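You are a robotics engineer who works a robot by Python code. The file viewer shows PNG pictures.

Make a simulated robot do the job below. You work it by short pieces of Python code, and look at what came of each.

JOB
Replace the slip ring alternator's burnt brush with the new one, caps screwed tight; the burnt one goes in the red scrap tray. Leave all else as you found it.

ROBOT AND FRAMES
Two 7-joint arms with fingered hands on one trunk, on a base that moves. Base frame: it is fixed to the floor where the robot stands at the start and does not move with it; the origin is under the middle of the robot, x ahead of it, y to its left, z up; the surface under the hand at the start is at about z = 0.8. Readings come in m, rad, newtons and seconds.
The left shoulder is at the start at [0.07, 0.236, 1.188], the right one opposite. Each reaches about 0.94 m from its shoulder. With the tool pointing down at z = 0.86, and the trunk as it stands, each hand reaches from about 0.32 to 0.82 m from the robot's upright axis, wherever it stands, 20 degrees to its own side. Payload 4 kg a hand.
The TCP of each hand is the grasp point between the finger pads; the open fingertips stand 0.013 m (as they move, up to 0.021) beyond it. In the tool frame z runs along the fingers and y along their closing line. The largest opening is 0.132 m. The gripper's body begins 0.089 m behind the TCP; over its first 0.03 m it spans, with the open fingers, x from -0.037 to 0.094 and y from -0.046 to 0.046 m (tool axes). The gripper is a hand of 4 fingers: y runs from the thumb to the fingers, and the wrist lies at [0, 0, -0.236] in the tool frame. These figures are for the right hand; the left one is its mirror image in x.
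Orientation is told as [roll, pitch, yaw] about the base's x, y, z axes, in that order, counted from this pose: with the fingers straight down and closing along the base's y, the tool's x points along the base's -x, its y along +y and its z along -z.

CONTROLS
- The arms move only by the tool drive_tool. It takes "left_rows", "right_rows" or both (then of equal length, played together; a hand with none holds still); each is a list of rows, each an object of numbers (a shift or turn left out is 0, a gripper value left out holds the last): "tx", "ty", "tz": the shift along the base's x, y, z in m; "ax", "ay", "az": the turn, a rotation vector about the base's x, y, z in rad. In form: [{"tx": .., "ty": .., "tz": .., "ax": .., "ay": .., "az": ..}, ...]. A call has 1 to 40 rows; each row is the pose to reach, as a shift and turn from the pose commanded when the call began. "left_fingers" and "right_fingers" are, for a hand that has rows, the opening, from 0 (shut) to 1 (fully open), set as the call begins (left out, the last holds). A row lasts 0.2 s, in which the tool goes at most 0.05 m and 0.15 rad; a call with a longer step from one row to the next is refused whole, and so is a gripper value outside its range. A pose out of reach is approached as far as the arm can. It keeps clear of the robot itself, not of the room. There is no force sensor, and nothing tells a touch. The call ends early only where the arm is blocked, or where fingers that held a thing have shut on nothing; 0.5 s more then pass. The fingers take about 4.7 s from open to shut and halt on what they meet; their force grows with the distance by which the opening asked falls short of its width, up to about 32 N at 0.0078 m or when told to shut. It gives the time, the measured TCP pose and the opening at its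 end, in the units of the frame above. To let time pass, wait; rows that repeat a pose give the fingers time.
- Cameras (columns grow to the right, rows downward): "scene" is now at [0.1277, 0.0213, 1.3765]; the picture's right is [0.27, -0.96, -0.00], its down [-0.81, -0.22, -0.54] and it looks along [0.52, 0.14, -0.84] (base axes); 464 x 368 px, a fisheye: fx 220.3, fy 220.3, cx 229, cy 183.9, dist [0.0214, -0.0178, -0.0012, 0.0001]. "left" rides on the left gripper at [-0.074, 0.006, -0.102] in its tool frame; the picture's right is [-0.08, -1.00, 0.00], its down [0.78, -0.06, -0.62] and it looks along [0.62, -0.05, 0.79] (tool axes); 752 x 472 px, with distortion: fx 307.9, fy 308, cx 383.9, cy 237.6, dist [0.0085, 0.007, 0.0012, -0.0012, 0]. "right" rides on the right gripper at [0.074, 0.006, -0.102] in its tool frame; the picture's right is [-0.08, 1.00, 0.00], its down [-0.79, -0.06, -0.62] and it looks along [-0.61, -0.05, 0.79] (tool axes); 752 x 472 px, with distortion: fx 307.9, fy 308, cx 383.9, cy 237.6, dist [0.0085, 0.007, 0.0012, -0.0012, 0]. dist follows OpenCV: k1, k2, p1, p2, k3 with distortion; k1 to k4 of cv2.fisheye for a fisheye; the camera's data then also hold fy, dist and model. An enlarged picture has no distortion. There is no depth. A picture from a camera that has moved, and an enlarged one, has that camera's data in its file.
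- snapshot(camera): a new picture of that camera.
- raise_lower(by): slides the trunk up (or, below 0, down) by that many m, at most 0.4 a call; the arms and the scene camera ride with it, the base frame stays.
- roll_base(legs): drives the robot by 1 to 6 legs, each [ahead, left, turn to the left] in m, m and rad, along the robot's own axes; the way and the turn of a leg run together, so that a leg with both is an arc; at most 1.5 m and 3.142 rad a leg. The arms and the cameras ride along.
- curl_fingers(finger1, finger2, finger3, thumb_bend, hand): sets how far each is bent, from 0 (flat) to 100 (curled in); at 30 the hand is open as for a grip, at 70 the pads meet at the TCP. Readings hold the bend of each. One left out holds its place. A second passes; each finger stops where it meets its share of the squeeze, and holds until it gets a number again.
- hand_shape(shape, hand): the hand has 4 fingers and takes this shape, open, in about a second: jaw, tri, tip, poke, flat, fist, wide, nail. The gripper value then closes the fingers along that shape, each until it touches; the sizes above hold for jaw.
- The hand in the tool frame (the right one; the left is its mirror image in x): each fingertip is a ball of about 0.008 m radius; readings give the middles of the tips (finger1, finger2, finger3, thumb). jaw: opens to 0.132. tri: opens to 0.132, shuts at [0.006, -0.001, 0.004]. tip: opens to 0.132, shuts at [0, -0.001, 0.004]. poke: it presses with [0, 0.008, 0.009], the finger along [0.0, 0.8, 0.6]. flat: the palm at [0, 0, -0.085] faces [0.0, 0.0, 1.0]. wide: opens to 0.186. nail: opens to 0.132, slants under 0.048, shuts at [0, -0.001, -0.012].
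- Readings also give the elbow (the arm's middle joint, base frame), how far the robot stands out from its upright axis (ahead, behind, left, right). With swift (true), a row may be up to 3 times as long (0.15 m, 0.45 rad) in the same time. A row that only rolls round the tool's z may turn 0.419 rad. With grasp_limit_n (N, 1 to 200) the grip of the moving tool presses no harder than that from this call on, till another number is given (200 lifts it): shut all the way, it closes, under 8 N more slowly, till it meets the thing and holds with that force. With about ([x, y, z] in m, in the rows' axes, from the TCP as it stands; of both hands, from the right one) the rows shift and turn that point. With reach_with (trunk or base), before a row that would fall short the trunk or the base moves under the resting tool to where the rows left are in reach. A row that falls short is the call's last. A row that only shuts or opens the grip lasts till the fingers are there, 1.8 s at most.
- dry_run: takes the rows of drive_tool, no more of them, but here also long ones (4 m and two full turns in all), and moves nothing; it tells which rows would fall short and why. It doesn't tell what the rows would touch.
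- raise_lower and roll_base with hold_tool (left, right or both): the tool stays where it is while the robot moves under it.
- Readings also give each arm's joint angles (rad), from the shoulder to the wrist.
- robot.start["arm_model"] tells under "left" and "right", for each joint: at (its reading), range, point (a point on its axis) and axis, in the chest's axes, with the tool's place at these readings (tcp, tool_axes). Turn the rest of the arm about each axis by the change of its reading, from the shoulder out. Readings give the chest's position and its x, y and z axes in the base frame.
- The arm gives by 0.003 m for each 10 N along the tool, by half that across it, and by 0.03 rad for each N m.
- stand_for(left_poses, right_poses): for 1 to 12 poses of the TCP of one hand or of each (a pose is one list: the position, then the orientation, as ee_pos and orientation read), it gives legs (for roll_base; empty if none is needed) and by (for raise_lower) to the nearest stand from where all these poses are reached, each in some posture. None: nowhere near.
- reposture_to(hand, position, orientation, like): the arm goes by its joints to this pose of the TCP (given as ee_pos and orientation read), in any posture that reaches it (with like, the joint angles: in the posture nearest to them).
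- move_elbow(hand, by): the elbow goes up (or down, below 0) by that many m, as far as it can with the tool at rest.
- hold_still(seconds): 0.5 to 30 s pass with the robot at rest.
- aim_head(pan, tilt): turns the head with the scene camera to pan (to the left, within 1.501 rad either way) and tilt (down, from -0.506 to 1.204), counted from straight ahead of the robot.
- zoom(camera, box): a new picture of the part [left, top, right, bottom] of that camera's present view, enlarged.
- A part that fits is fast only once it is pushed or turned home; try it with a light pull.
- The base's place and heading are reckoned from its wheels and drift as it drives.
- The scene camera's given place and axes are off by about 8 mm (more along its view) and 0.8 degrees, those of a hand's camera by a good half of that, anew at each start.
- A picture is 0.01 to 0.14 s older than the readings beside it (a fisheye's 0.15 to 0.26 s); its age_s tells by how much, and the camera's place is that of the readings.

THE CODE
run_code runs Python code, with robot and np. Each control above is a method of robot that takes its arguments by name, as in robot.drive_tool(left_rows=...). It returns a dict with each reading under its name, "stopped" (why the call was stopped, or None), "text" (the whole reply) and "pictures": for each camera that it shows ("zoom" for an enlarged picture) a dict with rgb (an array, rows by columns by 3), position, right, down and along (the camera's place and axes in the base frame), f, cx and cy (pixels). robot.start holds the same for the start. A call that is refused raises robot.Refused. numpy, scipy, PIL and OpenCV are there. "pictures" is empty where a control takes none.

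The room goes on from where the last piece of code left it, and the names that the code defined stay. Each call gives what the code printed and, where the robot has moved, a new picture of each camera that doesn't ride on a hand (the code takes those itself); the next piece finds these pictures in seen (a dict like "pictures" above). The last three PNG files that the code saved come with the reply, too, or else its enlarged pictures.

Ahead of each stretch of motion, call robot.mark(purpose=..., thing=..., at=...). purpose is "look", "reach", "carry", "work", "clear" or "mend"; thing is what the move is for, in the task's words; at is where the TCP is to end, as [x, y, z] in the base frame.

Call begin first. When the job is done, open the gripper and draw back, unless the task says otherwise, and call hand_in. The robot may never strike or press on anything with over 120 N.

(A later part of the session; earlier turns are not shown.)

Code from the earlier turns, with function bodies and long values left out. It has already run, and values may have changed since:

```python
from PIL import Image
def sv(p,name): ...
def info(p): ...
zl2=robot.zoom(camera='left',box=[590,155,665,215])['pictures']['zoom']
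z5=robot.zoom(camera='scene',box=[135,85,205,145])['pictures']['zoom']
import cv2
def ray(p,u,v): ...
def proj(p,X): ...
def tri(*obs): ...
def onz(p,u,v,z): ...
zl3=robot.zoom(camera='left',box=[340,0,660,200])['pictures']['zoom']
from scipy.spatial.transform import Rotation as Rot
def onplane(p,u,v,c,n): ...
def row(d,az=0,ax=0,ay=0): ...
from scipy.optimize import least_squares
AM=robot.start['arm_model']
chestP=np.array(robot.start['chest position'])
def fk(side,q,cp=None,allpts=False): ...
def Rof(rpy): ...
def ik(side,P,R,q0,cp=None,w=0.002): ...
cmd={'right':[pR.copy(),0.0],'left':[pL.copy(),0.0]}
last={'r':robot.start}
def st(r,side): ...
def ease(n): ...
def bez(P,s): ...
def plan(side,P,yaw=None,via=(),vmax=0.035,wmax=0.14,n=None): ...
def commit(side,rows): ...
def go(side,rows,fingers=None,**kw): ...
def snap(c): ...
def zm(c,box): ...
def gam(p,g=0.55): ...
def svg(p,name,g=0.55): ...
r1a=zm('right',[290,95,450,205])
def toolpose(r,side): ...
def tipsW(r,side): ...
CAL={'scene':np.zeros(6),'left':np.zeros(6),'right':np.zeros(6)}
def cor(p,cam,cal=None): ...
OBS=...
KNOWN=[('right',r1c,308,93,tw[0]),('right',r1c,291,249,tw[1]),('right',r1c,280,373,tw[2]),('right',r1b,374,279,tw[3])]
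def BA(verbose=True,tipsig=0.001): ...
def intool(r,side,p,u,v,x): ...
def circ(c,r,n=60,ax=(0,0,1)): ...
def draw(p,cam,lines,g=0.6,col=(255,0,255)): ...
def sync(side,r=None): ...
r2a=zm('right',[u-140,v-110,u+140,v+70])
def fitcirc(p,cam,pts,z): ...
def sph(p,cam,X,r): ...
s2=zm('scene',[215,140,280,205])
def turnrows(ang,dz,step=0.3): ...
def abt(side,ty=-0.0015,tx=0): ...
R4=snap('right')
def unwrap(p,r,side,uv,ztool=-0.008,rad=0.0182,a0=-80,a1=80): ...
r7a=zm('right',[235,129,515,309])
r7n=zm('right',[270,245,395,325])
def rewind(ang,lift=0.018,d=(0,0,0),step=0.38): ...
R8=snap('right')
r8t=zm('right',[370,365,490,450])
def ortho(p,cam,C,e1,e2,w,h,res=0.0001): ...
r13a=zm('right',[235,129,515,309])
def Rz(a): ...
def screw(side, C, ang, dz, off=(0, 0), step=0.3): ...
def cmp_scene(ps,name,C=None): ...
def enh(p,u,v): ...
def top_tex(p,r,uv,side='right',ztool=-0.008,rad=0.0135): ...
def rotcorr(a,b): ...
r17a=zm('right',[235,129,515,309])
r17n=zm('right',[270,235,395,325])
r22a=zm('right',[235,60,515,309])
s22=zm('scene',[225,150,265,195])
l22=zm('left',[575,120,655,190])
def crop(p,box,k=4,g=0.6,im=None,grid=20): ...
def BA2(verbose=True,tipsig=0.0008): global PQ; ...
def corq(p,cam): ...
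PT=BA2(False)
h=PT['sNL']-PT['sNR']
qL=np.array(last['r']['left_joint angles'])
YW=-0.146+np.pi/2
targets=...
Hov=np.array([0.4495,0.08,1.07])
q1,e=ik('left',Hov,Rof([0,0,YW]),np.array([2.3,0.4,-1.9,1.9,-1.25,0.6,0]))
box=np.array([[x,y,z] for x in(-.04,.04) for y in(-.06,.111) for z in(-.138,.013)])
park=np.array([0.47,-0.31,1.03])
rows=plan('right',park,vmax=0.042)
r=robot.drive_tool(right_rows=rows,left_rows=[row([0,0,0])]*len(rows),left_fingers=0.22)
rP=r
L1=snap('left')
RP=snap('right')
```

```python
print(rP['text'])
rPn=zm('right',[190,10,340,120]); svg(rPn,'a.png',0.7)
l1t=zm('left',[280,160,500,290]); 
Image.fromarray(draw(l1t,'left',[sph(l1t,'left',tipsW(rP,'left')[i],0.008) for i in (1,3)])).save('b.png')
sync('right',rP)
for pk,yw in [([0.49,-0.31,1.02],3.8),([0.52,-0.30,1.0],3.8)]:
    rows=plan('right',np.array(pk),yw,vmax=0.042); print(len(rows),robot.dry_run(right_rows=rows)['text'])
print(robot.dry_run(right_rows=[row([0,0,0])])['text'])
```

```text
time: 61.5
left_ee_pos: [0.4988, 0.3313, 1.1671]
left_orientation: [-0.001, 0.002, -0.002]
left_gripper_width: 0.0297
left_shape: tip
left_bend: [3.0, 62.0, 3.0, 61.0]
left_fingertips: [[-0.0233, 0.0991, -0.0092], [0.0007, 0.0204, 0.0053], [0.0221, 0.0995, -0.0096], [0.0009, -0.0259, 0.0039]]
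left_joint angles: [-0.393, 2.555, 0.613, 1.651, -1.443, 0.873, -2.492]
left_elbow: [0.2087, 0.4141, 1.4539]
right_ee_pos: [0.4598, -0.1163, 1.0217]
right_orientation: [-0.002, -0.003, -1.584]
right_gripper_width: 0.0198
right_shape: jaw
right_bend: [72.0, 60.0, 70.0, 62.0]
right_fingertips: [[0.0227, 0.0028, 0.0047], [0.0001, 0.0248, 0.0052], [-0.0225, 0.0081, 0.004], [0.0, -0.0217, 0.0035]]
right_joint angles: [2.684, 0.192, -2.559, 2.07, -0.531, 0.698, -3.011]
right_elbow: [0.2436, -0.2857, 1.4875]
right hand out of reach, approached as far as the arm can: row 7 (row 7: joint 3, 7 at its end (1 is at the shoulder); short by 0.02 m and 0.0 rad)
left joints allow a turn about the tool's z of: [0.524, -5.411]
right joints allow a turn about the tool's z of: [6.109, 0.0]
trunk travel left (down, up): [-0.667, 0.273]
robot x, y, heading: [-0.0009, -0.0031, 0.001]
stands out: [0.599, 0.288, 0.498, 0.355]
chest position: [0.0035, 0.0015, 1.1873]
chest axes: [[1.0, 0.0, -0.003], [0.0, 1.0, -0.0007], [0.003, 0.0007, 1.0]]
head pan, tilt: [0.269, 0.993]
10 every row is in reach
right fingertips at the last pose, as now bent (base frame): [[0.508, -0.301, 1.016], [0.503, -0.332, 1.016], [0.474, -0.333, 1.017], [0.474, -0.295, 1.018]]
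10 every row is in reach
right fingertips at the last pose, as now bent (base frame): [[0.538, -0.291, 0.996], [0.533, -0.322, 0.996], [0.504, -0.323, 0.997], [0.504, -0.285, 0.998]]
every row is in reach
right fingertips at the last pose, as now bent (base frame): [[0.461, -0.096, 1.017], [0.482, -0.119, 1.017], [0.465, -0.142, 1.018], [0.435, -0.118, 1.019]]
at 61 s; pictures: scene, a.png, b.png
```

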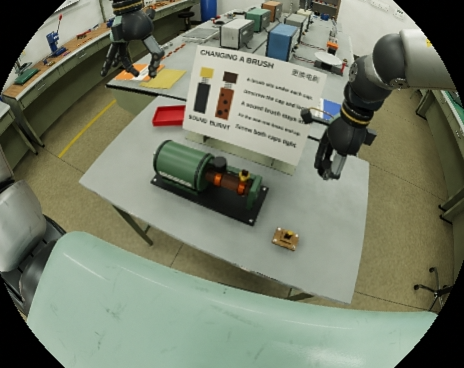

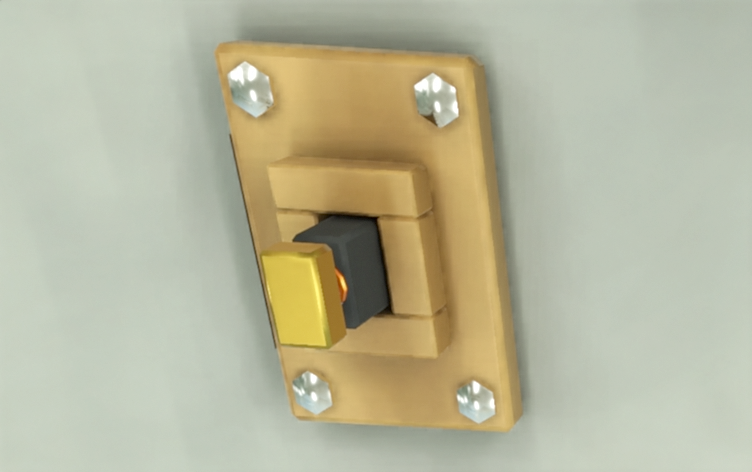

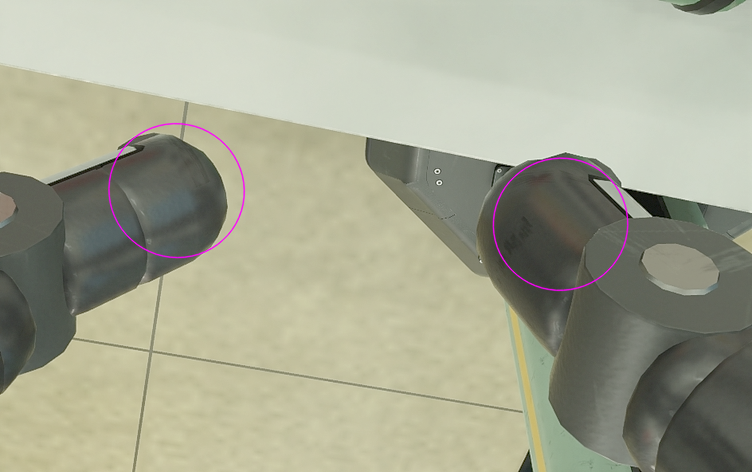

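```python
def gos(side,rows,fingers=None,**kw):
    t=robot.dry_run(**{side+'_rows':rows})['text']
    if not t.startswith('every row'): raise RuntimeError(t)
    return go(side,rows,fingers,**kw)
park=np.array([0.49,-0.31,1.02])
robot.mark(purpose='carry',thing='right brush cap',at=park.tolist())
r=gos('right',plan('right',park,3.8,vmax=0.042)); rP2=r
robot.mark(purpose='reach',thing='burnt brush',at=[0.4495,0.068,0.947])
try:
    r=robot.reposture_to(hand='left',position=Hov.tolist(),orientation=[0,0,float(YW)],like=[float(x) for x in q1]); cmd['left']=[Hov.copy(),YW]; st(r,'left'); print(r['text'])
except robot.Refused as e: print('refused',e)
rL2=r; L2=snap('left'); sv(L2,'a.png')
```

```text
t 64.6 stopped None right pos [0.4884, -0.3122, 1.0222] ori [0.0, -0.001, -2.486] w 0.0195 bend [72.0, 60.0, 70.0, 62.0]
  tips [[0.0227, 0.0028, 0.0047], [0.0001, 0.0248, 0.0052], [-0.0235, 0.0087, 0.0046], [0.0, -0.0217, 0.0035]] 
  q [2.529, 0.778, -2.436, 1.944, -1.243, 0.541, -2.827] elbow [0.2431, -0.4646, 1.3861] chest [0.0038, -0.0001, 1.1862] cmd [array([ 0.49, -0.31,  1.02]), 3.8]
t 71.8 stopped None left pos [0.4496, 0.081, 1.0702] ori [0.002, 0.003, 1.427] w 0.0293 bend [1.0, 62.0, 1.0, 61.0]
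  tips [[-0.0232, 0.1019, -0.0121], [-0.0004, 0.0223, 0.005], [0.0232, 0.1022, -0.0127], [-0.0001, -0.0239, 0.0031]] 
  q [2.384, 0.396, -1.953, 1.965, -1.236, 0.67, -0.178] elbow [0.3066, 0.3421, 1.4188] chest [0.0041, -0.0009, 1.1881] cmd [array([0.4495, 0.08  , 1.07  ]), 1.4247963267948967]
time: 71.8
left_ee_pos: [0.4496, 0.081, 1.0702]
left_orientation: [0.002, 0.003, 1.427]
left_gripper_width: 0.0293
left_shape: tip
left_bend: [1.0, 62.0, 1.0, 61.0]
left_fingertips: [[-0.0232, 0.1019, -0.0121], [-0.0004, 0.0223, 0.005], [0.0232, 0.1022, -0.0127], [-0.0001, -0.0239, 0.0031]]
left_joint angles: [2.384, 0.396, -1.953, 1.965, -1.236, 0.67, -0.178]
left_elbow: [0.3066, 0.3421, 1.4188]
right_ee_pos: [0.4886, -0.3114, 1.022]
right_orientation: [0.0, -0.001, -2.486]
right_gripper_width: 0.0195
right_shape: jaw
right_bend: [72.0, 60.0, 70.0, 62.0]
right_fingertips: [[0.0227, 0.0028, 0.0047], [0.0001, 0.0248, 0.0052], [-0.0235, 0.0087, 0.0046], [0.0, -0.0217, 0.0035]]
right_joint angles: [2.524, 0.782, -2.428, 1.944, -1.25, 0.538, -2.829]
right_elbow: [0.2426, -0.4676, 1.3897]
trunk travel left (down, up): [-0.667, 0.273]
robot x, y, heading: [-0.0009, -0.0031, 0.001]
stands out: [0.578, 0.288, 0.413, 0.551]
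chest position: [0.0041, -0.0009, 1.1881]
chest axes: [[1.0, 0.0, -0.0032], [0.0, 1.0, 0.0007], [0.0032, -0.0007, 1.0]]
head pan, tilt: [0.269, 0.993]
at 72 s; pictures: scene, a.png
```

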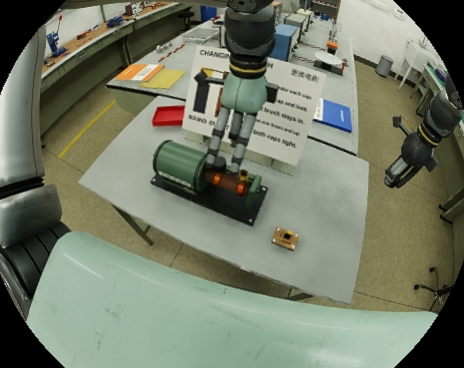

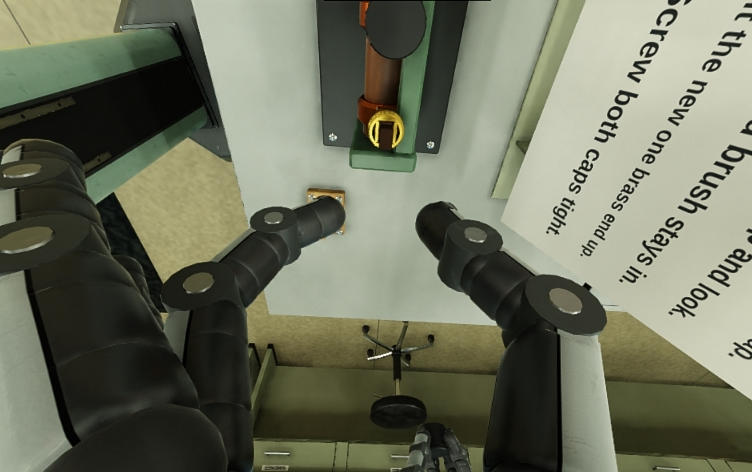

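```python
l2a=zm('left',[320,95,445,175]); svg(l2a,'a.png',0.7)
l2b=zm('left',[360,105,412,155]); svg(l2b,'b.png',0.7)
print(proj(cor(l2a,'left'),PT['burnt']),proj(cor(l2a,'left'),PT['sNR']),proj(cor(l2a,'left'),PT['sFR']))
s23=zm('scene',[190,110,280,200]); Image.fromarray(draw(s23,'scene',[sph(s23,'scene',t,0.008) for t in tipsW(rL2,'left')])).save('c.png')
```

```text
[400.9274 277.7908] [ 85.6544 260.0983] [667.0355 304.6633]
at 72 s; pictures: a.png, b.png, c.png
```

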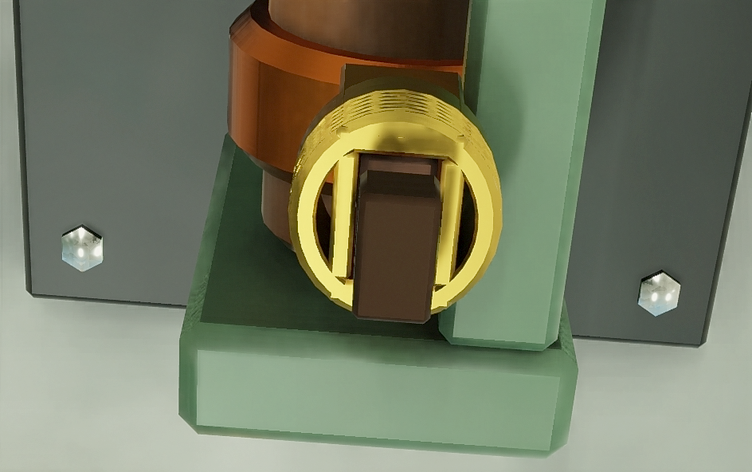

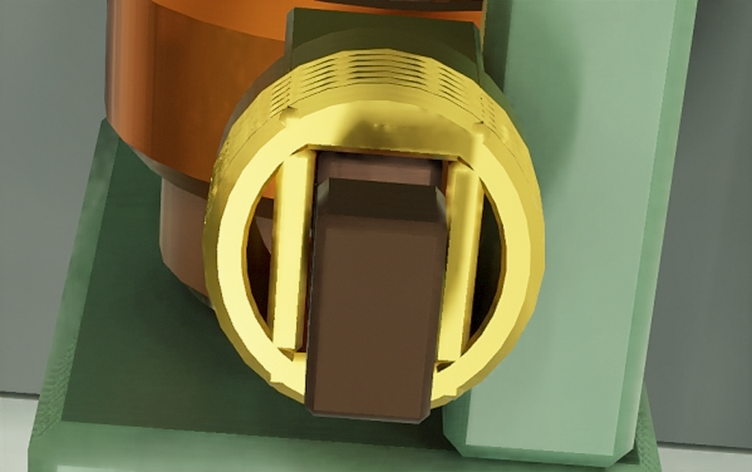

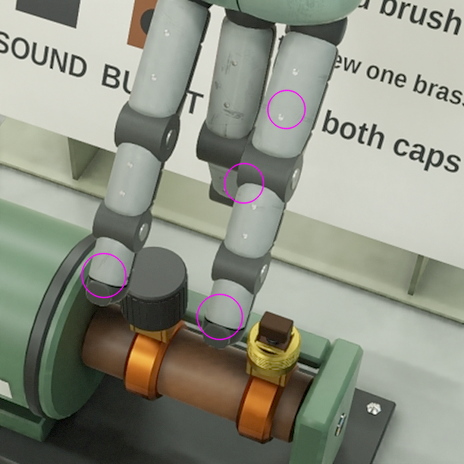

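```python
OBS['burnt']+=[('left',l2b,374,317)]
OBS['sNR']+=[('left',l2a,83,248)]; OBS['sFR']+=[('left',l2a,660,293)]
OBS['hNL']+=[('right',rPn,251,89)];OBS['hFL']+=[('right',rPn,436,99)];OBS['hNR']+=[('right',rPn,312,391)];OBS['hFR']+=[('right',rPn,476,401)];OBS['newtop']+=[('right',rPn,295,298)]
Pl,Rl=toolpose(rP,'left')
KNOWN+=[('left',l1t,160,198,Pl+Rl@np.array([0,0.0217,0.005])),('left',l1t,545,228,Pl+Rl@np.array([0.0002,-0.0243,0.0035]))]
PT=BA2(False); print({k:PT[k] for k in ['burnt','newtop','capB','capA']})
for k,v in PQ.items():
    if k[0]=='left': print(k,v)
def tool_of(p,r,side,X):
    # point X (world, fitted) in the true tool frame of picture p
    c1=corq(p,side); c0=cor(p,side)
    A1=np.array([c1['right'],c1['down'],c1['along']]).T; A0=np.array([c0['right'],c0['down'],c0['along']]).T
    Xr=c0['position']+A0@np.linalg.solve(A1,X-c1['position']); P,R=toolpose(r,side); return Xr,R.T@(Xr-P)
print(tool_of(l2a,rL2,'left',PT['burnt']))
Xr=tool_of(l2a,rL2,'left',PT['burnt'])[0]
sync('left',rL2)
T=Xr+[0,0,0.022]+Rof([0,0,YW])@np.array([0,0.001,0])
robot.mark(purpose='reach',thing='burnt brush',at=(T-[0,0,0.022]).tolist())
r=gos('left',plan('left',T,via=[T+[0,0,0.05]],vmax=0.025)); rL3=r
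L3=snap('left'); l3a=zm('left',[280,130,500,268]); svg(l3a,'a.png',0.7)
print(proj(cor(l3a,'left'),Xr))
s24=zm('scene',[205,140,275,210]); Image.fromarray(draw(s24,'scene',[sph(s24,'scene',t,0.008) for t in tipsW(rL3,'left')])).save('c.png')
```

```text
scene [-0.0018 -0.002  -0.0148  0.0093  0.0041 -0.0114] [0.0025 0.0029 0.0021 0.0044 0.0037 0.0031]
left [ 0.0003 -0.0008  0.0034 -0.0044  0.0028 -0.0004] [0.0006 0.0007 0.0014 0.0026 0.0024 0.0027]
right [ 0.004  -0.0006 -0.0008  0.0043 -0.0048 -0.0001] [0.0006 0.0005 0.001  0.0023 0.0026 0.0025]
{'burnt': array([0.4497, 0.0687, 0.9469]), 'newtop': array([ 0.3573, -0.0842,  0.8588]), 'capB': array([0.45  , 0.0683, 0.9502]), 'capA': array([0.4599, 0.1373, 0.9498])}
('left', np.float64(0.5727), np.float64(0.3372), np.float64(1.2682)) [0.     0.0001 0.0001 0.     0.0003 0.    ]
('left', np.float64(0.4539), np.float64(0.1555), np.float64(1.1706)) [ 0.0003  0.0015 -0.0001 -0.001   0.0003  0.0001]
('left', np.float64(0.5726), np.float64(0.3368), np.float64(1.2687)) [-0.0002 -0.0003  0.0001  0.0003 -0.0004 -0.0002]
('left', np.float64(0.5712), np.float64(0.3362), np.float64(1.2693)) [0. 0. 0. 0. 0. 0.]
(array([0.4495, 0.07  , 0.9458]), array([ 0.0105, -0.0017,  0.1244]))
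t 73.6 stopped None left pos [0.4491, 0.0698, 0.9677] ori [0.004, 0.003, 1.427] w 0.0293 bend [1.0, 62.0, 1.0, 61.0]
  tips [[-0.0232, 0.1019, -0.0121], [-0.0004, 0.0223, 0.005], [0.0232, 0.1022, -0.0127], [-0.0001, -0.0239, 0.0031]] 
  q [2.192, 0.358, -2.018, 2.028, -1.122, 0.428, -0.08] elbow [0.353, 0.3324, 1.3722] chest [0.0041, -0.0023, 1.1877] cmd [array([0.4485, 0.0702, 0.9678]), 1.4247963267948967]
[370.398  228.2233]
at 74 s; pictures: scene, a.png, c.png
```

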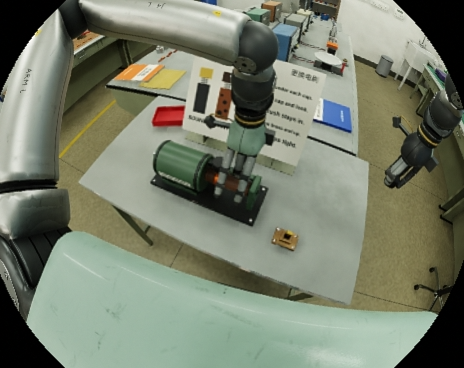

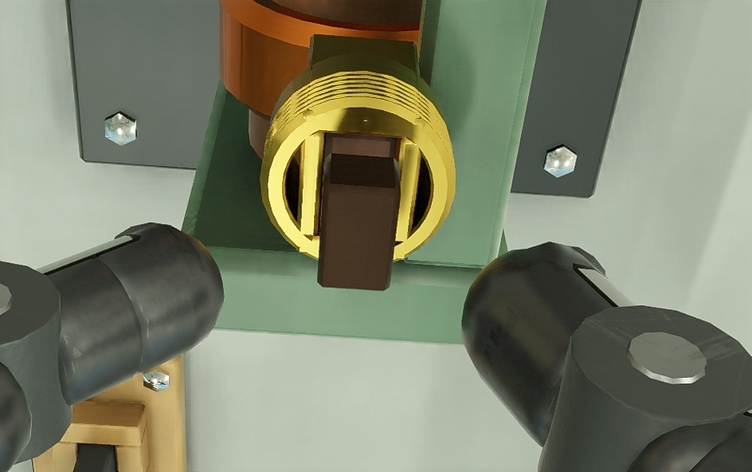

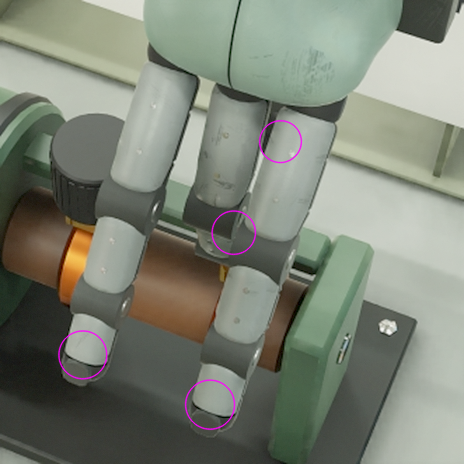

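```python
OBS['burnt']+=[('left',l3a,357,238.5)]
OBS['sNR']+=[('left',l3a,121,129)]; OBS['sFR']+=[('left',l3a,560,161)]; OBS['hFL']+=[('left',l3a,156,380)]
OBS['neck']=[('left',l2b,374,263),('left',l3a,358,187),('left',l22,352,226.5),('scene',s22,230,250)]
PT=BA2(); 
print('head',tool_of(l3a,rL3,'left',PT['burnt'])); print('neck',tool_of(l3a,rL3,'left',PT['neck']))
ax=np.array([np.sin(0.145),np.cos(0.145),0]); nx=np.array([ax[1],-ax[0],0]); ez=np.array([0,0,1.])
def boxl(top,L,W,H,e1=None,e2=None,e3=None):
    e1=ax if e1 is None else e1; e2=nx if e2 is None else e2; e3=ez if e3 is None else e3
    c=[np.array(top)+a*L/2*e1+b*W/2*e2 for a,b in [(1,1),(1,-1),(-1,-1),(-1,1),(1,1)]]
    return [c,[x-e3*H for x in c]]+[[x,x-e3*H] for x in c[:4]]
def drawq(p,cam,lines,g=0.6,col=(255,0,255),k=1):
    im=np.ascontiguousarray(gam(p,g)); q=corq(p,cam)
    if k>1: im=cv2.resize(im,None,fx=k,fy=k,interpolation=cv2.INTER_CUBIC)
    for l in lines:
        uv=(np.array([proj(q,X) for X in l])+0.5)*k-0.5; cv2.polylines(im,[np.round(np.clip(uv,-1e4,1e4)*16).astype(np.int32)],False,col,1,cv2.LINE_AA,4)
    return im
ML=boxl(PT['burnt'],0.015,0.0095,0.009)+[circ(PT['neck'],0.013)]+boxl(PT['neck']-[0,0,0.0],0.019,0.012,0.0)[:1]
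Image.fromarray(np.hstack([drawq(l3a,'left',ML,k=2)[20:620,480:960],drawq(l22,'left',ML,k=2)[120:720,400:960]])).save('a.png')
NL=boxl(PT['newtop'],0.015,0.0095,0.009)+boxl(PT['newtop']-[0,0,0.015],0.017,0.011,0.03)
Image.fromarray(np.hstack([drawq(zl2,'left',NL)[100:472,250:650],drawq(r7n,'right',NL)[100:472,200:560],drawq(rPn,'right',NL)[100:472,200:560]])).save('b.png')
```

```text
res sFR right [-1.   0.1 -0.3] 0.4
  res baseNR scene [2.1 1.6 1.4] 1.4
  res known right [-1.6 -0.6  0.8] 0.8
scene [-0.0016 -0.002  -0.0149  0.0087  0.0037 -0.0108] [0.0024 0.0028 0.0021 0.0043 0.0037 0.003 ]
left [ 0.0008 -0.0006  0.0028 -0.0046  0.0015 -0.0006] [0.0006 0.0007 0.0012 0.0023 0.0022 0.0025]
right [ 0.0039 -0.0006 -0.0007  0.0051 -0.0052  0.0001] [0.0006 0.0005 0.0009 0.0022 0.0026 0.0024]
capA [0.4598 0.1372 0.9496] [0.0006 0.0007 0.0013]
capB [0.4498 0.0682 0.9499] [0.0005 0.0007 0.0012]
newtop [ 0.357  -0.0843  0.8584] [0.0007 0.0009 0.0012]
sFR [0.4997 0.0076 0.8137] [0.0005 0.0006 0.0013]
sNR [0.3847 0.0241 0.8134] [0.0006 0.0007 0.0015]
hFR [ 0.3706 -0.1147  0.8143] [0.0008 0.0009 0.0014]
hNL [ 0.343  -0.0542  0.8142] [0.0007 0.0008 0.0013]
hNR [ 0.3348 -0.1091  0.8145] [0.0008 0.001  0.0015]
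hFL [ 0.3788 -0.0592  0.8145] [0.0007 0.0008 0.0013]
sNL [0.4326 0.3562 0.8141] [0.0011 0.0011 0.0019]
signBR [ 0.5832 -0.0768  0.8588] [0.0013 0.0009 0.0019]
burntTR [0.7325 0.1612 1.0577] [0.0037 0.0022 0.0027]
burntTL [0.7383 0.2073 1.0547] [0.0037 0.0025 0.0027]
burntBR [0.6552 0.1725 0.9238] [0.0022 0.002  0.003 ]
baseNL [0.6438 0.3357 0.8043] [0.0025 0.0028 0.0036]
baseNR [ 0.5863 -0.0775  0.8018] [0.0015 0.001  0.0025]
tabNR [ 0.2072 -0.3104  0.8035] [0.0029 0.0049 0.0052]
tabNL [0.3467 0.6762 0.7974] [0.0024 0.0043 0.0038]
tabFR [ 0.7583 -0.397   0.7934] [0.0044 0.0051 0.0054]
burnt [0.4495 0.0686 0.9467] [0.0005 0.0007 0.0012]
trayNL [0.6819 0.5    0.8291] [0.0032 0.0041 0.003 ]
trayFL [0.78   0.5279 0.8281] [0.0045 0.005  0.0034]
trayNLb [0.6816 0.5001 0.8003] [0.0033 0.0042 0.0033]
signBL [0.6432 0.3386 0.8583] [0.0026 0.0026 0.0025]
neck [0.4497 0.0686 0.9334] [0.0005 0.0007 0.0012]
head (array([0.448 , 0.0688, 0.9461]), array([0.0011, 0.0008, 0.0216]))
neck (array([0.4481, 0.0688, 0.9329]), array([0.001 , 0.0007, 0.0348]))
at 74 s; pictures: a.png, b.png
```

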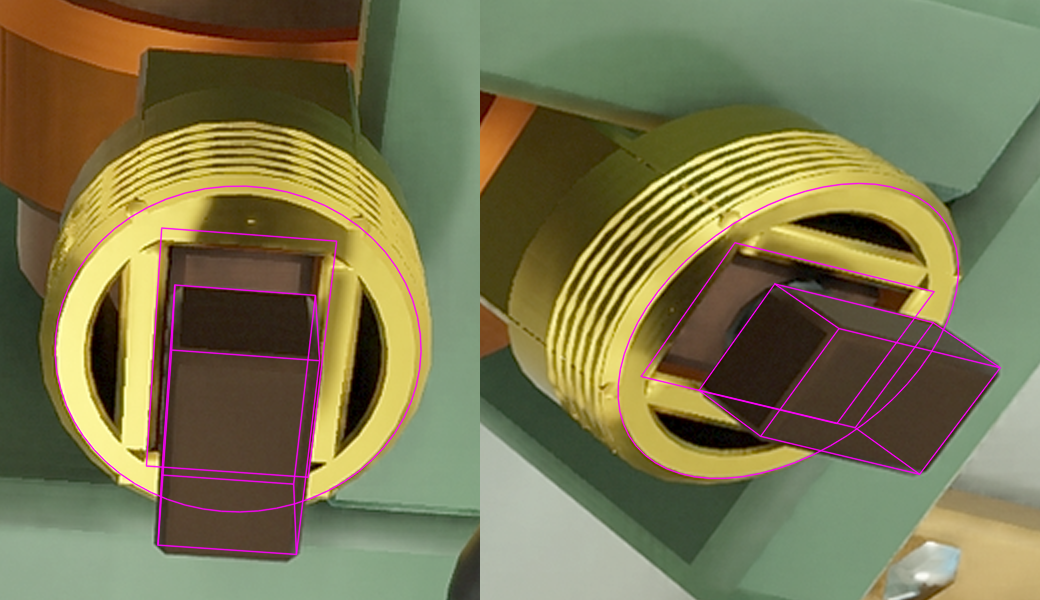

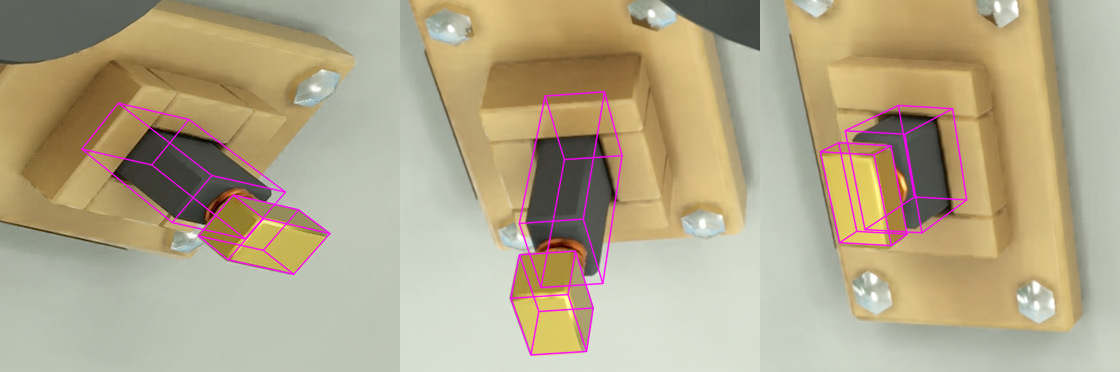

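```python
e1=intool(rL3,'left',l3a,224,287,0); e2=intool(rL3,'left',l3a,462,315,0); print(e1,e2,(e1+e2)/2)
ymid=(e1[1]+e2[1])/2
ht=tool_of(l3a,rL3,'left',PT['burnt'])[1]
d=Rof(rL3['left_orientation'])@(ht-np.array([0,ymid,0.0003])); print(d)
r=gos('left',plan('left',cmd['left'][0]+d,via=[cmd['left'][0]+[d[0],d[1],d[2]*0.4]],vmax=0.008)); rL4=r
LB=[280,150,500,288]
l4a=zm('left',LB); svg(l4a,'a.png',0.6)
s25=zm('scene',[205,140,275,210]); svg(s25,'c.png')
R25=snap('right'); sv(R25,'b.png')
```

```text
[0.     0.017  0.0064] [ 0.     -0.0115  0.0037] [0.     0.0028 0.005 ]
[ 0.0017 -0.0014 -0.0213]
t 74.9 stopped None left pos [0.4504, 0.0683, 0.9462] ori [0.002, 0.003, 1.427] w 0.0293 bend [1.0, 62.0, 1.0, 61.0]
  tips [[-0.0232, 0.1019, -0.0121], [-0.0004, 0.0223, 0.005], [0.0232, 0.1022, -0.0127], [-0.0001, -0.0239, 0.0031]] 
  q [2.149, 0.347, -2.035, 2.021, -1.107, 0.379, -0.079] elbow [0.3596, 0.3279, 1.3613] chest [0.004, -0.0023, 1.1877] cmd [array([0.4501, 0.0687, 0.9465]), 1.4247963267948967]
at 75 s; pictures: scene, a.png, c.png, b.png
```

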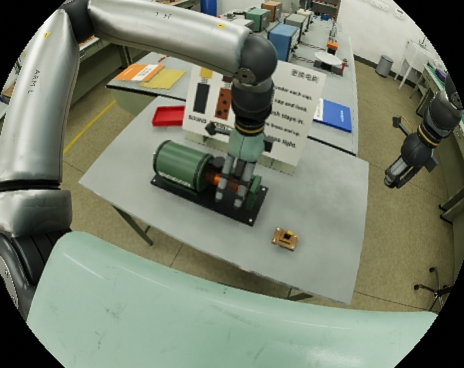

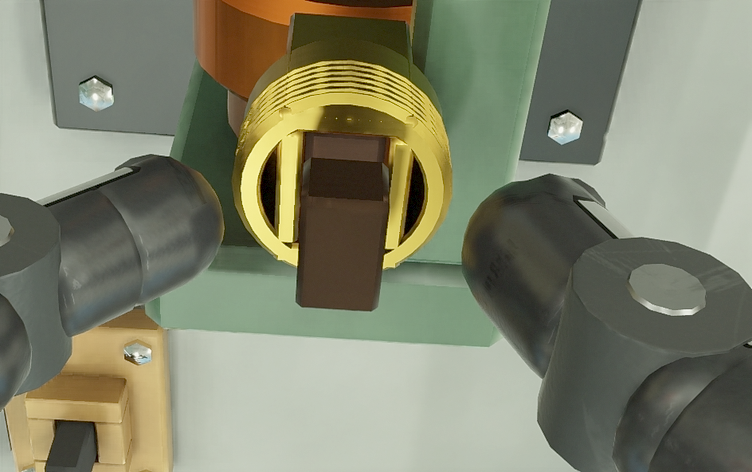

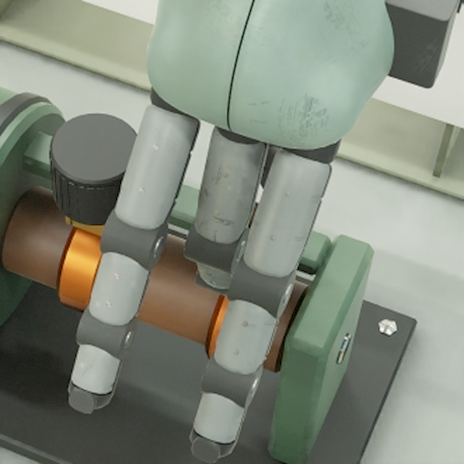

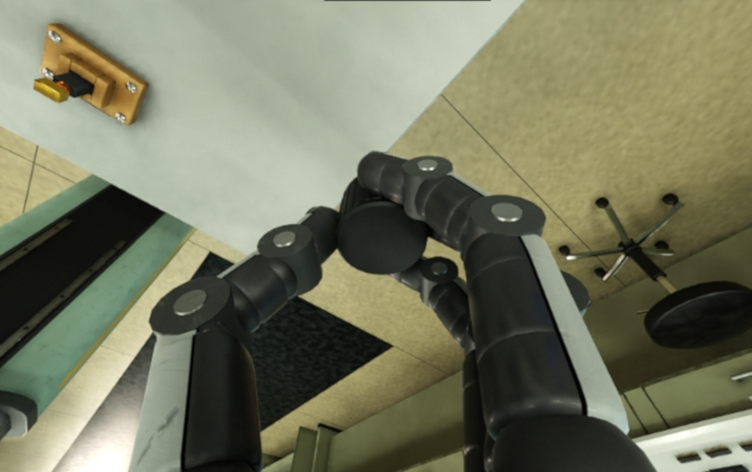

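```python
slotcmd=cmd['left'][0].copy()
r=go('left',[row([0,0,0])],fingers=0.0,grasp_limit_n=12); rL5=r
l5a=zm('left',LB); svg(l5a,'a.png',0.6)
robot.mark(purpose='work',thing='burnt brush',at=(slotcmd+[0,0,0.06]).tolist())
r=go('left',[row([0,0,z]) for z in (0.002,0.005,0.008)]); rL6=r
l6a=zm('left',LB); svg(l6a,'b.png',0.6)
```

```text
t 76.8 stopped None left pos [0.4501, 0.0683, 0.9464] ori [0.004, 0.003, 1.427] w 0.0096 bend [12.0, 66.0, 12.0, 68.0]
  tips [[-0.023, 0.0924, -0.004], [-0.0001, 0.0146, 0.0052], [0.0219, 0.0917, -0.0036], [-0.0006, -0.0122, 0.0031]] 
  q [2.149, 0.347, -2.035, 2.021, -1.107, 0.38, -0.079] elbow [0.3596, 0.3279, 1.3613] chest [0.0039, -0.0023, 1.1877] cmd [array([0.4501, 0.0687, 0.9465]), 1.4247963267948967]
t 77.9 stopped None left pos [0.4501, 0.0668, 0.9528] ori [0.004, 0.003, 1.427] w 0.0081 bend [26.0, 69.0, 26.0, 68.0]
  tips [[-0.0233, 0.079, 0.0047], [0.0007, 0.0104, 0.0044], [0.0233, 0.0783, 0.0041], [-0.0003, -0.0109, 0.0029]] 
  q [2.159, 0.346, -2.025, 2.021, -1.115, 0.396, -0.075] elbow [0.3566, 0.3272, 1.365] chest [0.0045, -0.0019, 1.1876] cmd [array([0.4501, 0.0687, 0.9545]), 1.4247963267948967]
at 78 s; pictures: scene, a.png, b.png
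```

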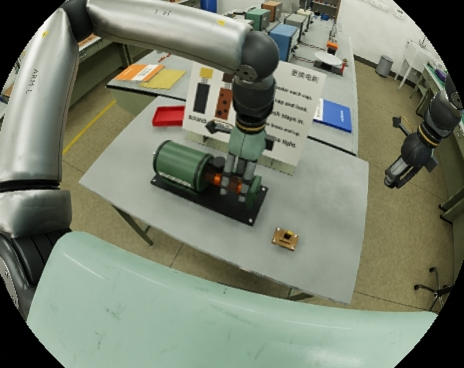

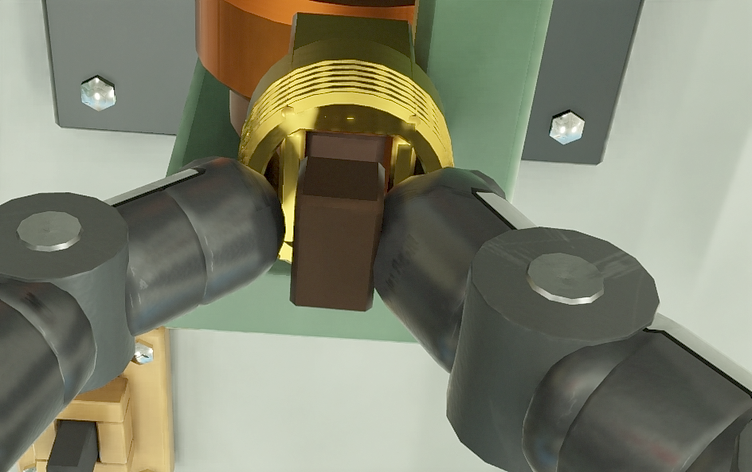

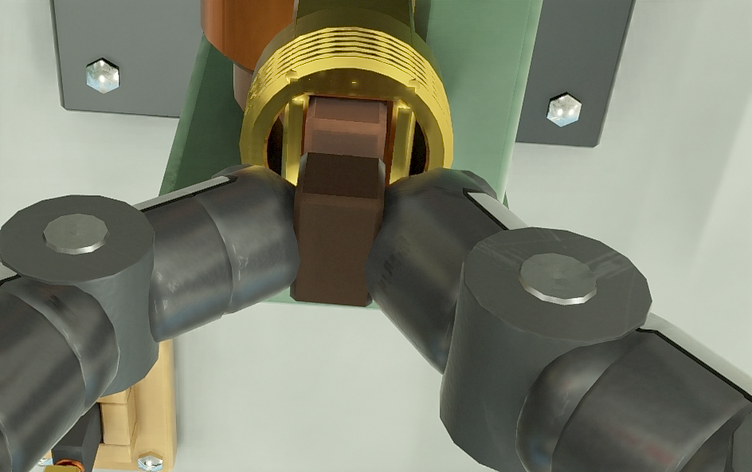

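```python
r=gos('left',plan('left',slotcmd+[0,0,0.065],vmax=0.012)); rL7=r
L7=snap('left'); sv(L7,'a.png')
l7a=zm('left',[300,110,470,250]); svg(l7a,'b.png',0.6)
s26=zm('scene',[215,135,280,200]); svg(s26,'c.png')
```

```text
t 79.7 stopped None left pos [0.4505, 0.0683, 1.0109] ori [0.002, 0.003, 1.427] w 0.0077 bend [26.0, 69.0, 26.0, 68.0]
  tips [[-0.0233, 0.079, 0.0047], [0.0007, 0.0104, 0.0044], [0.0233, 0.0783, 0.0041], [-0.0003, -0.0109, 0.0029]] 
  q [2.272, 0.363, -1.979, 2.0, -1.166, 0.534, -0.103] elbow [0.3309, 0.3312, 1.3944] chest [0.0051, -0.0017, 1.188] cmd [array([0.4501, 0.0687, 1.0115]), 1.4247963267948967]
at 80 s; pictures: scene, a.png, b.png, c.png
```

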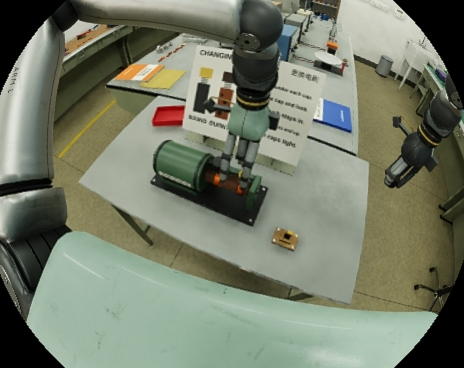

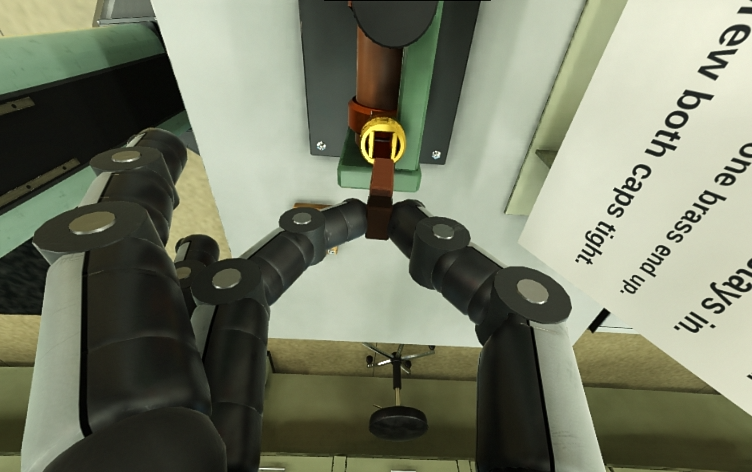

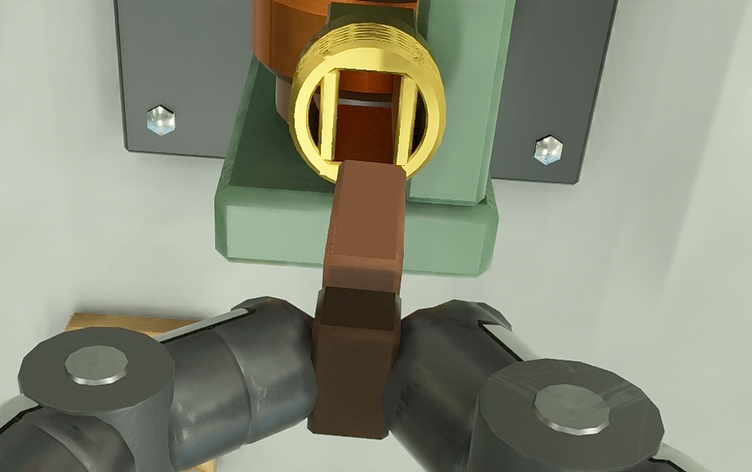

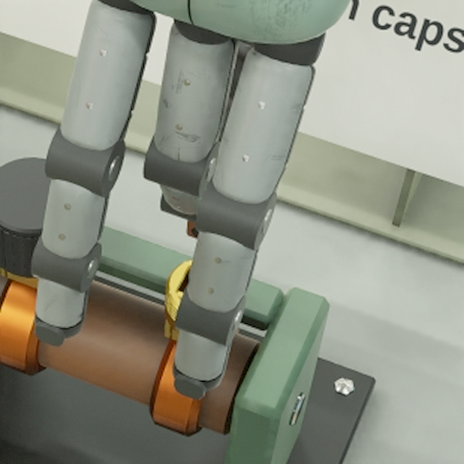

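```python
print('front edge top',intool(rL7,'left',l7a,357,320,-0.0075),'bottom',intool(rL7,'left',l7a,372,163,-0.0075),intool(rL7,'left',l7a,337,168,-0.007),intool(rL7,'left',l7a,407,170,-0.007))
W=np.array([onz(cor(l7a,'left'),u,v,0.9325) for u,v in [(339,69),(401,74),(396,164),(335,160)]]); print(W,W.mean(0),np.linalg.norm(W-np.roll(W,-1,0),axis=1))
def plan6(p0,C,rv,vmax=0.042,rotfrom=0.0,rotto=1.0,n=None):
    C=[p0]+list(C); ss=np.linspace(0,1,300); pts=np.array([bez(C,s) for s in ss]); L=np.r_[0,np.cumsum(np.linalg.norm(np.diff(pts,axis=0),axis=1))]
    if n is None:
        for n in range(1,41):
            if np.diff(np.r_[0,ease(n)]).max()*L[-1]<=vmax: break
    rows=[]
    for s in ease(n):
        p=bez(C,np.interp(s*L[-1],L,ss)); k=np.clip((s-rotfrom)/(rotto-rotfrom),0,1); w=np.array(rv)*k
        rows.append(row(p-p0,w[2],w[0],w[1]))
    return rows
Td=np.array([0.748,0.455,0.853]); LEAN=-0.45
rows=plan6(cmd['left'][0],[[0.45,0.13,1.07],[0.50,0.48,1.05],[0.74,0.46,1.02],Td],[0,LEAN,0],rotfrom=0.3,rotto=0.9)
for rw in rows: print(np.round(cmd['left'][0]+[rw['tx'],rw['ty'],rw['tz']],3),round(rw['ay'],2))
print(robot.dry_run(left_rows=rows)['text'])
```

```text
front edge top [-0.0075  0.0043 -0.0012] bottom [-0.0075  0.0026  0.0409] [-0.007   0.0075  0.0395] [-0.007  -0.0025  0.0405]
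[[0.4433 0.0767 0.9325]
 [0.4538 0.0751 0.9325]
 [0.4521 0.0587 0.9325]
 [0.4411 0.0602 0.9325]] [0.4476 0.0677 0.9325] [0.0107 0.0165 0.0111 0.0166]
[0.45  0.077 1.018] -0.0
[0.452 0.096 1.027] -0.0
[0.457 0.126 1.035] -0.0
[0.465 0.167 1.041] -0.0
[0.477 0.207 1.044] -0.0
[0.492 0.246 1.045] -0.0
[0.51  0.284 1.044] -0.05
[0.53 0.32 1.04] -0.1
[0.555 0.354 1.034] -0.15
[0.582 0.384 1.026] -0.2
[0.613 0.41  1.013] -0.25
[0.645 0.431 0.997] -0.3
[0.678 0.446 0.975] -0.35
[0.708 0.454 0.948] -0.4
[0.732 0.456 0.913] -0.45
[0.743 0.456 0.884] -0.45
[0.747 0.455 0.863] -0.45
[0.748 0.455 0.853] -0.45
every row is in reach
left fingertips at the last pose, as now bent (base frame): [[0.683, 0.488, 0.817], [0.74, 0.456, 0.844], [0.677, 0.443, 0.814], [0.759, 0.452, 0.855]]
at 80 s; pictures: scene
```

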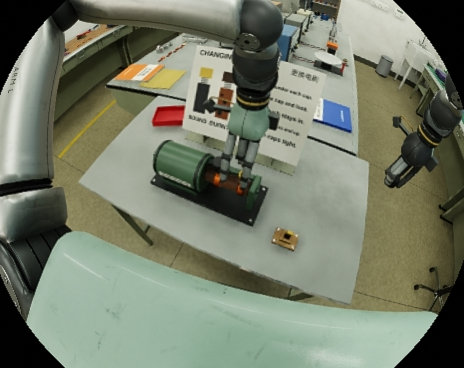

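```python
dirn=np.array([np.cos(0.45),np.sin(0.45),0]); axis=np.array([dirn[1],-dirn[0],0])
Rtray=Rot.from_rotvec(axis*0.42).as_matrix()@Rof([0,0,0.0]); print(Rtray[:,2])
rvT=Rot.from_matrix(Rtray@Rof([0,0,YW]).T).as_rotvec()
Td=np.array([0.742,0.452,0.849])
rows=plan6(cmd['left'][0],[[0.45,0.13,1.07],[0.48,0.49,1.05],[0.73,0.46,1.02],Td],rvT,rotfrom=0.12,rotto=0.92)
sBL=PT['signBL']; sn=np.cross(PT['signBR']-sBL,PT['burntTL']-sBL); sn/=np.linalg.norm(sn); sn*=-np.sign(sn[0]); se=(sBL-PT['signBR']); se/=np.linalg.norm(se)
hb=np.array([[x,y,z] for x in(-.04,.04) for y in(-.065,.09) for z in(-.138,.013)]+[[-0.1,y,z] for y in (-.046,.046) for z in(-.089,-.13)]+[[0.05,y,-0.24] for y in(-.05,.05)]+[[-0.05,y,-0.24] for y in(-.05,.05)]+[[0,0,0.042]])
for rw in rows:
    P=cmd['left'][0]+[rw['tx'],rw['ty'],rw['tz']]; R=Rot.from_rotvec([rw['ax'],rw['ay'],rw['az']]).as_matrix()@Rof([0,0,YW]); W=P+hb@R.T
    print(np.round(P,3),'sign clear',np.maximum((W-sBL)@sn,(W-sBL)@se).min().round(3),'low',W[:,2].min().round(3))
t=robot.dry_run(left_rows=rows)['text']; print(t)
```

```text
[ 0.3672  0.1774 -0.9131]
[0.45  0.077 1.017] sign clear 0.149 low 0.975
[0.451 0.094 1.026] sign clear 0.155 low 0.984
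[0.454 0.123 1.034] sign clear 0.16 low 0.992
[0.461 0.161 1.04 ] sign clear 0.161 low 0.998
[0.47  0.2   1.044] sign clear 0.157 low 1.002
[0.481 0.237 1.045] sign clear 0.151 low 1.003
[0.496 0.274 1.044] sign clear 0.142 low 1.003
[0.513 0.31  1.042] sign clear 0.13 low 1.0
[0.534 0.343 1.037] sign clear 0.114 low 0.996
[0.558 0.374 1.03 ] sign clear 0.094 low 0.989
[0.585 0.401 1.02 ] sign clear 0.071 low 0.979
[0.615 0.423 1.006] sign clear 0.051 low 0.966
[0.646 0.439 0.989] sign clear 0.058 low 0.949
[0.677 0.45  0.966] sign clear 0.045 low 0.927
[0.705 0.454 0.939] sign clear 0.055 low 0.9
[0.727 0.455 0.906] sign clear 0.037 low 0.867
[0.737 0.454 0.878] sign clear 0.037 low 0.84
[0.741 0.452 0.859] sign clear 0.036 low 0.82
[0.742 0.452 0.849] sign clear 0.036 low 0.811
every row is in reach
left fingertips at the last pose, as now bent (base frame): [[0.762, 0.528, 0.867], [0.743, 0.463, 0.847], [0.719, 0.529, 0.851], [0.743, 0.441, 0.844]]
at 80 s; pictures: scene
```

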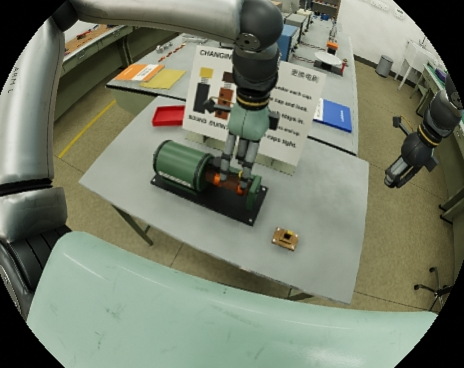

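```python
Td=np.array([0.742,0.452,0.8475])
rows=plan6(cmd['left'][0],[[0.45,0.13,1.07],[0.48,0.49,1.05],[0.73,0.46,1.02],Td],rvT,rotfrom=0.12,rotto=0.92)
robot.mark(purpose='carry',thing='burnt brush',at=Td.tolist())
r=gos('left',rows); rL8=r
L8=snap('left'); sv(L8,'a.png')
s27=zm('scene',[135,80,205,145]); svg(s27,'c.png',0.8)
```

```text
t 83.9 stopped None left pos [0.7403, 0.4534, 0.8485] ori [0.194, -0.376, -0.037] w 0.0077 bend [26.0, 69.0, 26.0, 68.0]
  tips [[-0.0233, 0.079, 0.0047], [0.0007, 0.0104, 0.0044], [0.0233, 0.0783, 0.0041], [-0.0003, -0.0109, 0.0029]] 
  q [1.787, 0.665, -2.267, 1.072, -0.88, 0.072, -2.641] elbow [0.3536, 0.4312, 1.2295] chest [0.0043, -0.0003, 1.1881] cmd [array([0.742 , 0.452 , 0.8475]), 0.022519002700482904]
at 84 s; pictures: scene, a.png, c.png
```

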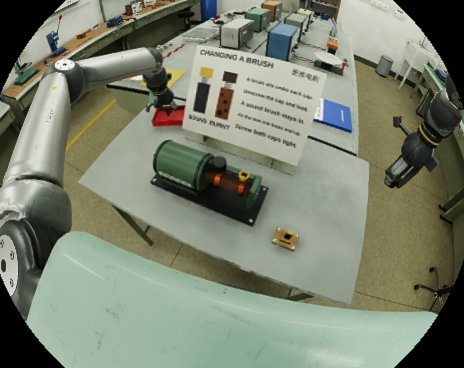

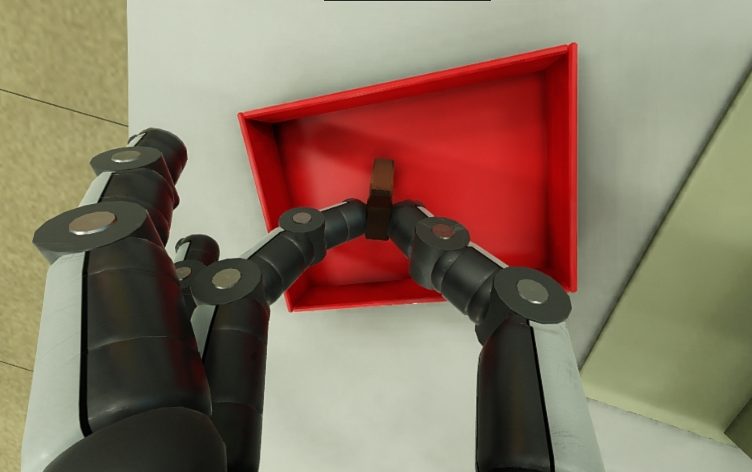

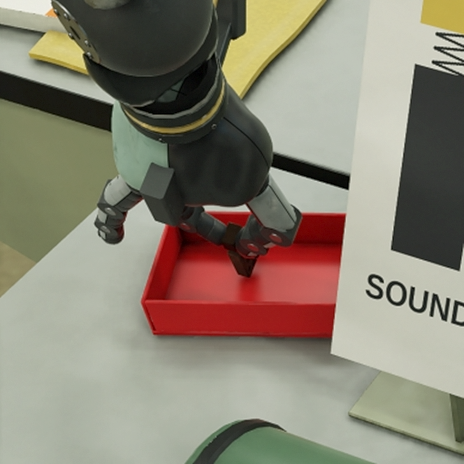

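```python
robot.mark(purpose='clear',thing='burnt brush',at=(Td-[0,0,0.003]).tolist())
r=go('left',[row([0,0,-0.003])]*5,fingers=0.22); rL9=r
L9=snap('left'); sv(L9,'a.png')
rvB=-rvT
Nh=PT['newtop']+[0,0,0.03]+Rof([0,0,YW])@np.array([0,-0.0028,0])+[-0.0015,0,0]
def spline_rows(p0,WP,rv,rotfrom,rotto,vmax=0.044):
    from scipy.interpolate import CubicSpline
    W=np.array([p0]+list(WP),float); t=np.r_[0,np.cumsum(np.linalg.norm(np.diff(W,axis=0),axis=1))]
    cs=CubicSpline(t,W,bc_type='natural'); ss=np.linspace(0,t[-1],600); pts=cs(ss); L=np.r_[0,np.cumsum(np.linalg.norm(np.diff(pts,axis=0),axis=1))]
    for n in range(1,41):
        if np.diff(np.r_[0,ease(n)]).max()*L[-1]<=vmax: break
    rows=[]
    for s in ease(n):
        p=cs(np.interp(s*L[-1],L,ss)); w=np.array(rv)*np.clip((s-rotfrom)/(rotto-rotfrom),0,1)
        rows.append(row(p-p0,w[2],w[0],w[1]))
    return rows
rows=spline_rows(cmd['left'][0],[[0.70,0.45,0.93],[0.58,0.40,1.0],[0.45,0.2,1.02],[0.375,0.0,1.0],[0.357,-0.075,0.94],Nh],rvB,0.05,0.55)
for rw in rows:
    P=cmd['left'][0]+[rw['tx'],rw['ty'],rw['tz']]; R=Rot.from_rotvec([rw['ax'],rw['ay'],rw['az']]).as_matrix()@Rtray; W=P+hb[:-1]@R.T
    print(np.round(P,3),'sign clear',np.maximum((W-sBL)@sn,(W-sBL)@se).min().round(3),'low',W[:,2].min().round(3))
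print(robot.dry_run(left_rows=rows)['text'])
```

```text
t 86.1 stopped None left pos [0.7414, 0.4516, 0.8433] ori [0.194, -0.376, -0.037] w 0.0291 bend [2.0, 61.0, 2.0, 61.0]
  tips [[-0.0232, 0.102, -0.0121], [0.0, 0.0228, 0.0063], [0.0227, 0.1015, -0.0116], [0.0002, -0.0235, 0.0033]] 
  q [1.778, 0.658, -2.267, 1.063, -0.876, 0.073, -2.637] elbow [0.3572, 0.4303, 1.2263] chest [0.0048, -0.0001, 1.188] cmd [array([0.742 , 0.452 , 0.8445]), 0.022519002700482904]
[0.738 0.452 0.855] sign clear 0.036 low 0.816
[0.731 0.453 0.875] sign clear 0.035 low 0.837
[0.717 0.452 0.904] sign clear 0.036 low 0.867
[0.692 0.448 0.939] sign clear 0.046 low 0.905
[0.66  0.439 0.965] sign clear 0.035 low 0.935
[0.624 0.425 0.984] sign clear 0.057 low 0.957
[0.588 0.406 0.997] sign clear 0.057 low 0.973
[0.556 0.38  1.007] sign clear 0.085 low 0.985
[0.528 0.348 1.013] sign clear 0.108 low 0.994
[0.504 0.312 1.017] sign clear 0.126 low 0.998
[0.483 0.274 1.018] sign clear 0.141 low 1.002
[0.465 0.236 1.019] sign clear 0.155 low 1.005
[0.448 0.196 1.02 ] sign clear 0.167 low 1.007
[0.432 0.157 1.021] sign clear 0.177 low 1.008
[0.416 0.117 1.022] sign clear 0.186 low 1.009
[0.4   0.077 1.019] sign clear 0.193 low 1.006
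[0.386 0.037 1.012] sign clear 0.196 low 0.999
[ 0.374 -0.002  0.999] sign clear 0.195 low 0.986
[ 0.364 -0.039  0.98 ] sign clear 0.19 low 0.967
[ 0.358 -0.069  0.95 ] sign clear 0.177 low 0.937
[ 0.357 -0.081  0.92 ] sign clear 0.161 low 0.907
[ 0.358 -0.084  0.899] sign clear 0.15 low 0.886
[ 0.358 -0.085  0.888] sign clear 0.144 low 0.875
every row is in reach
left fingertips at the last pose, as now bent (base frame): [[0.261, -0.048, 0.9], [0.336, -0.082, 0.882], [0.254, -0.094, 0.9], [0.382, -0.089, 0.885]]
at 86 s; pictures: scene, a.png
```

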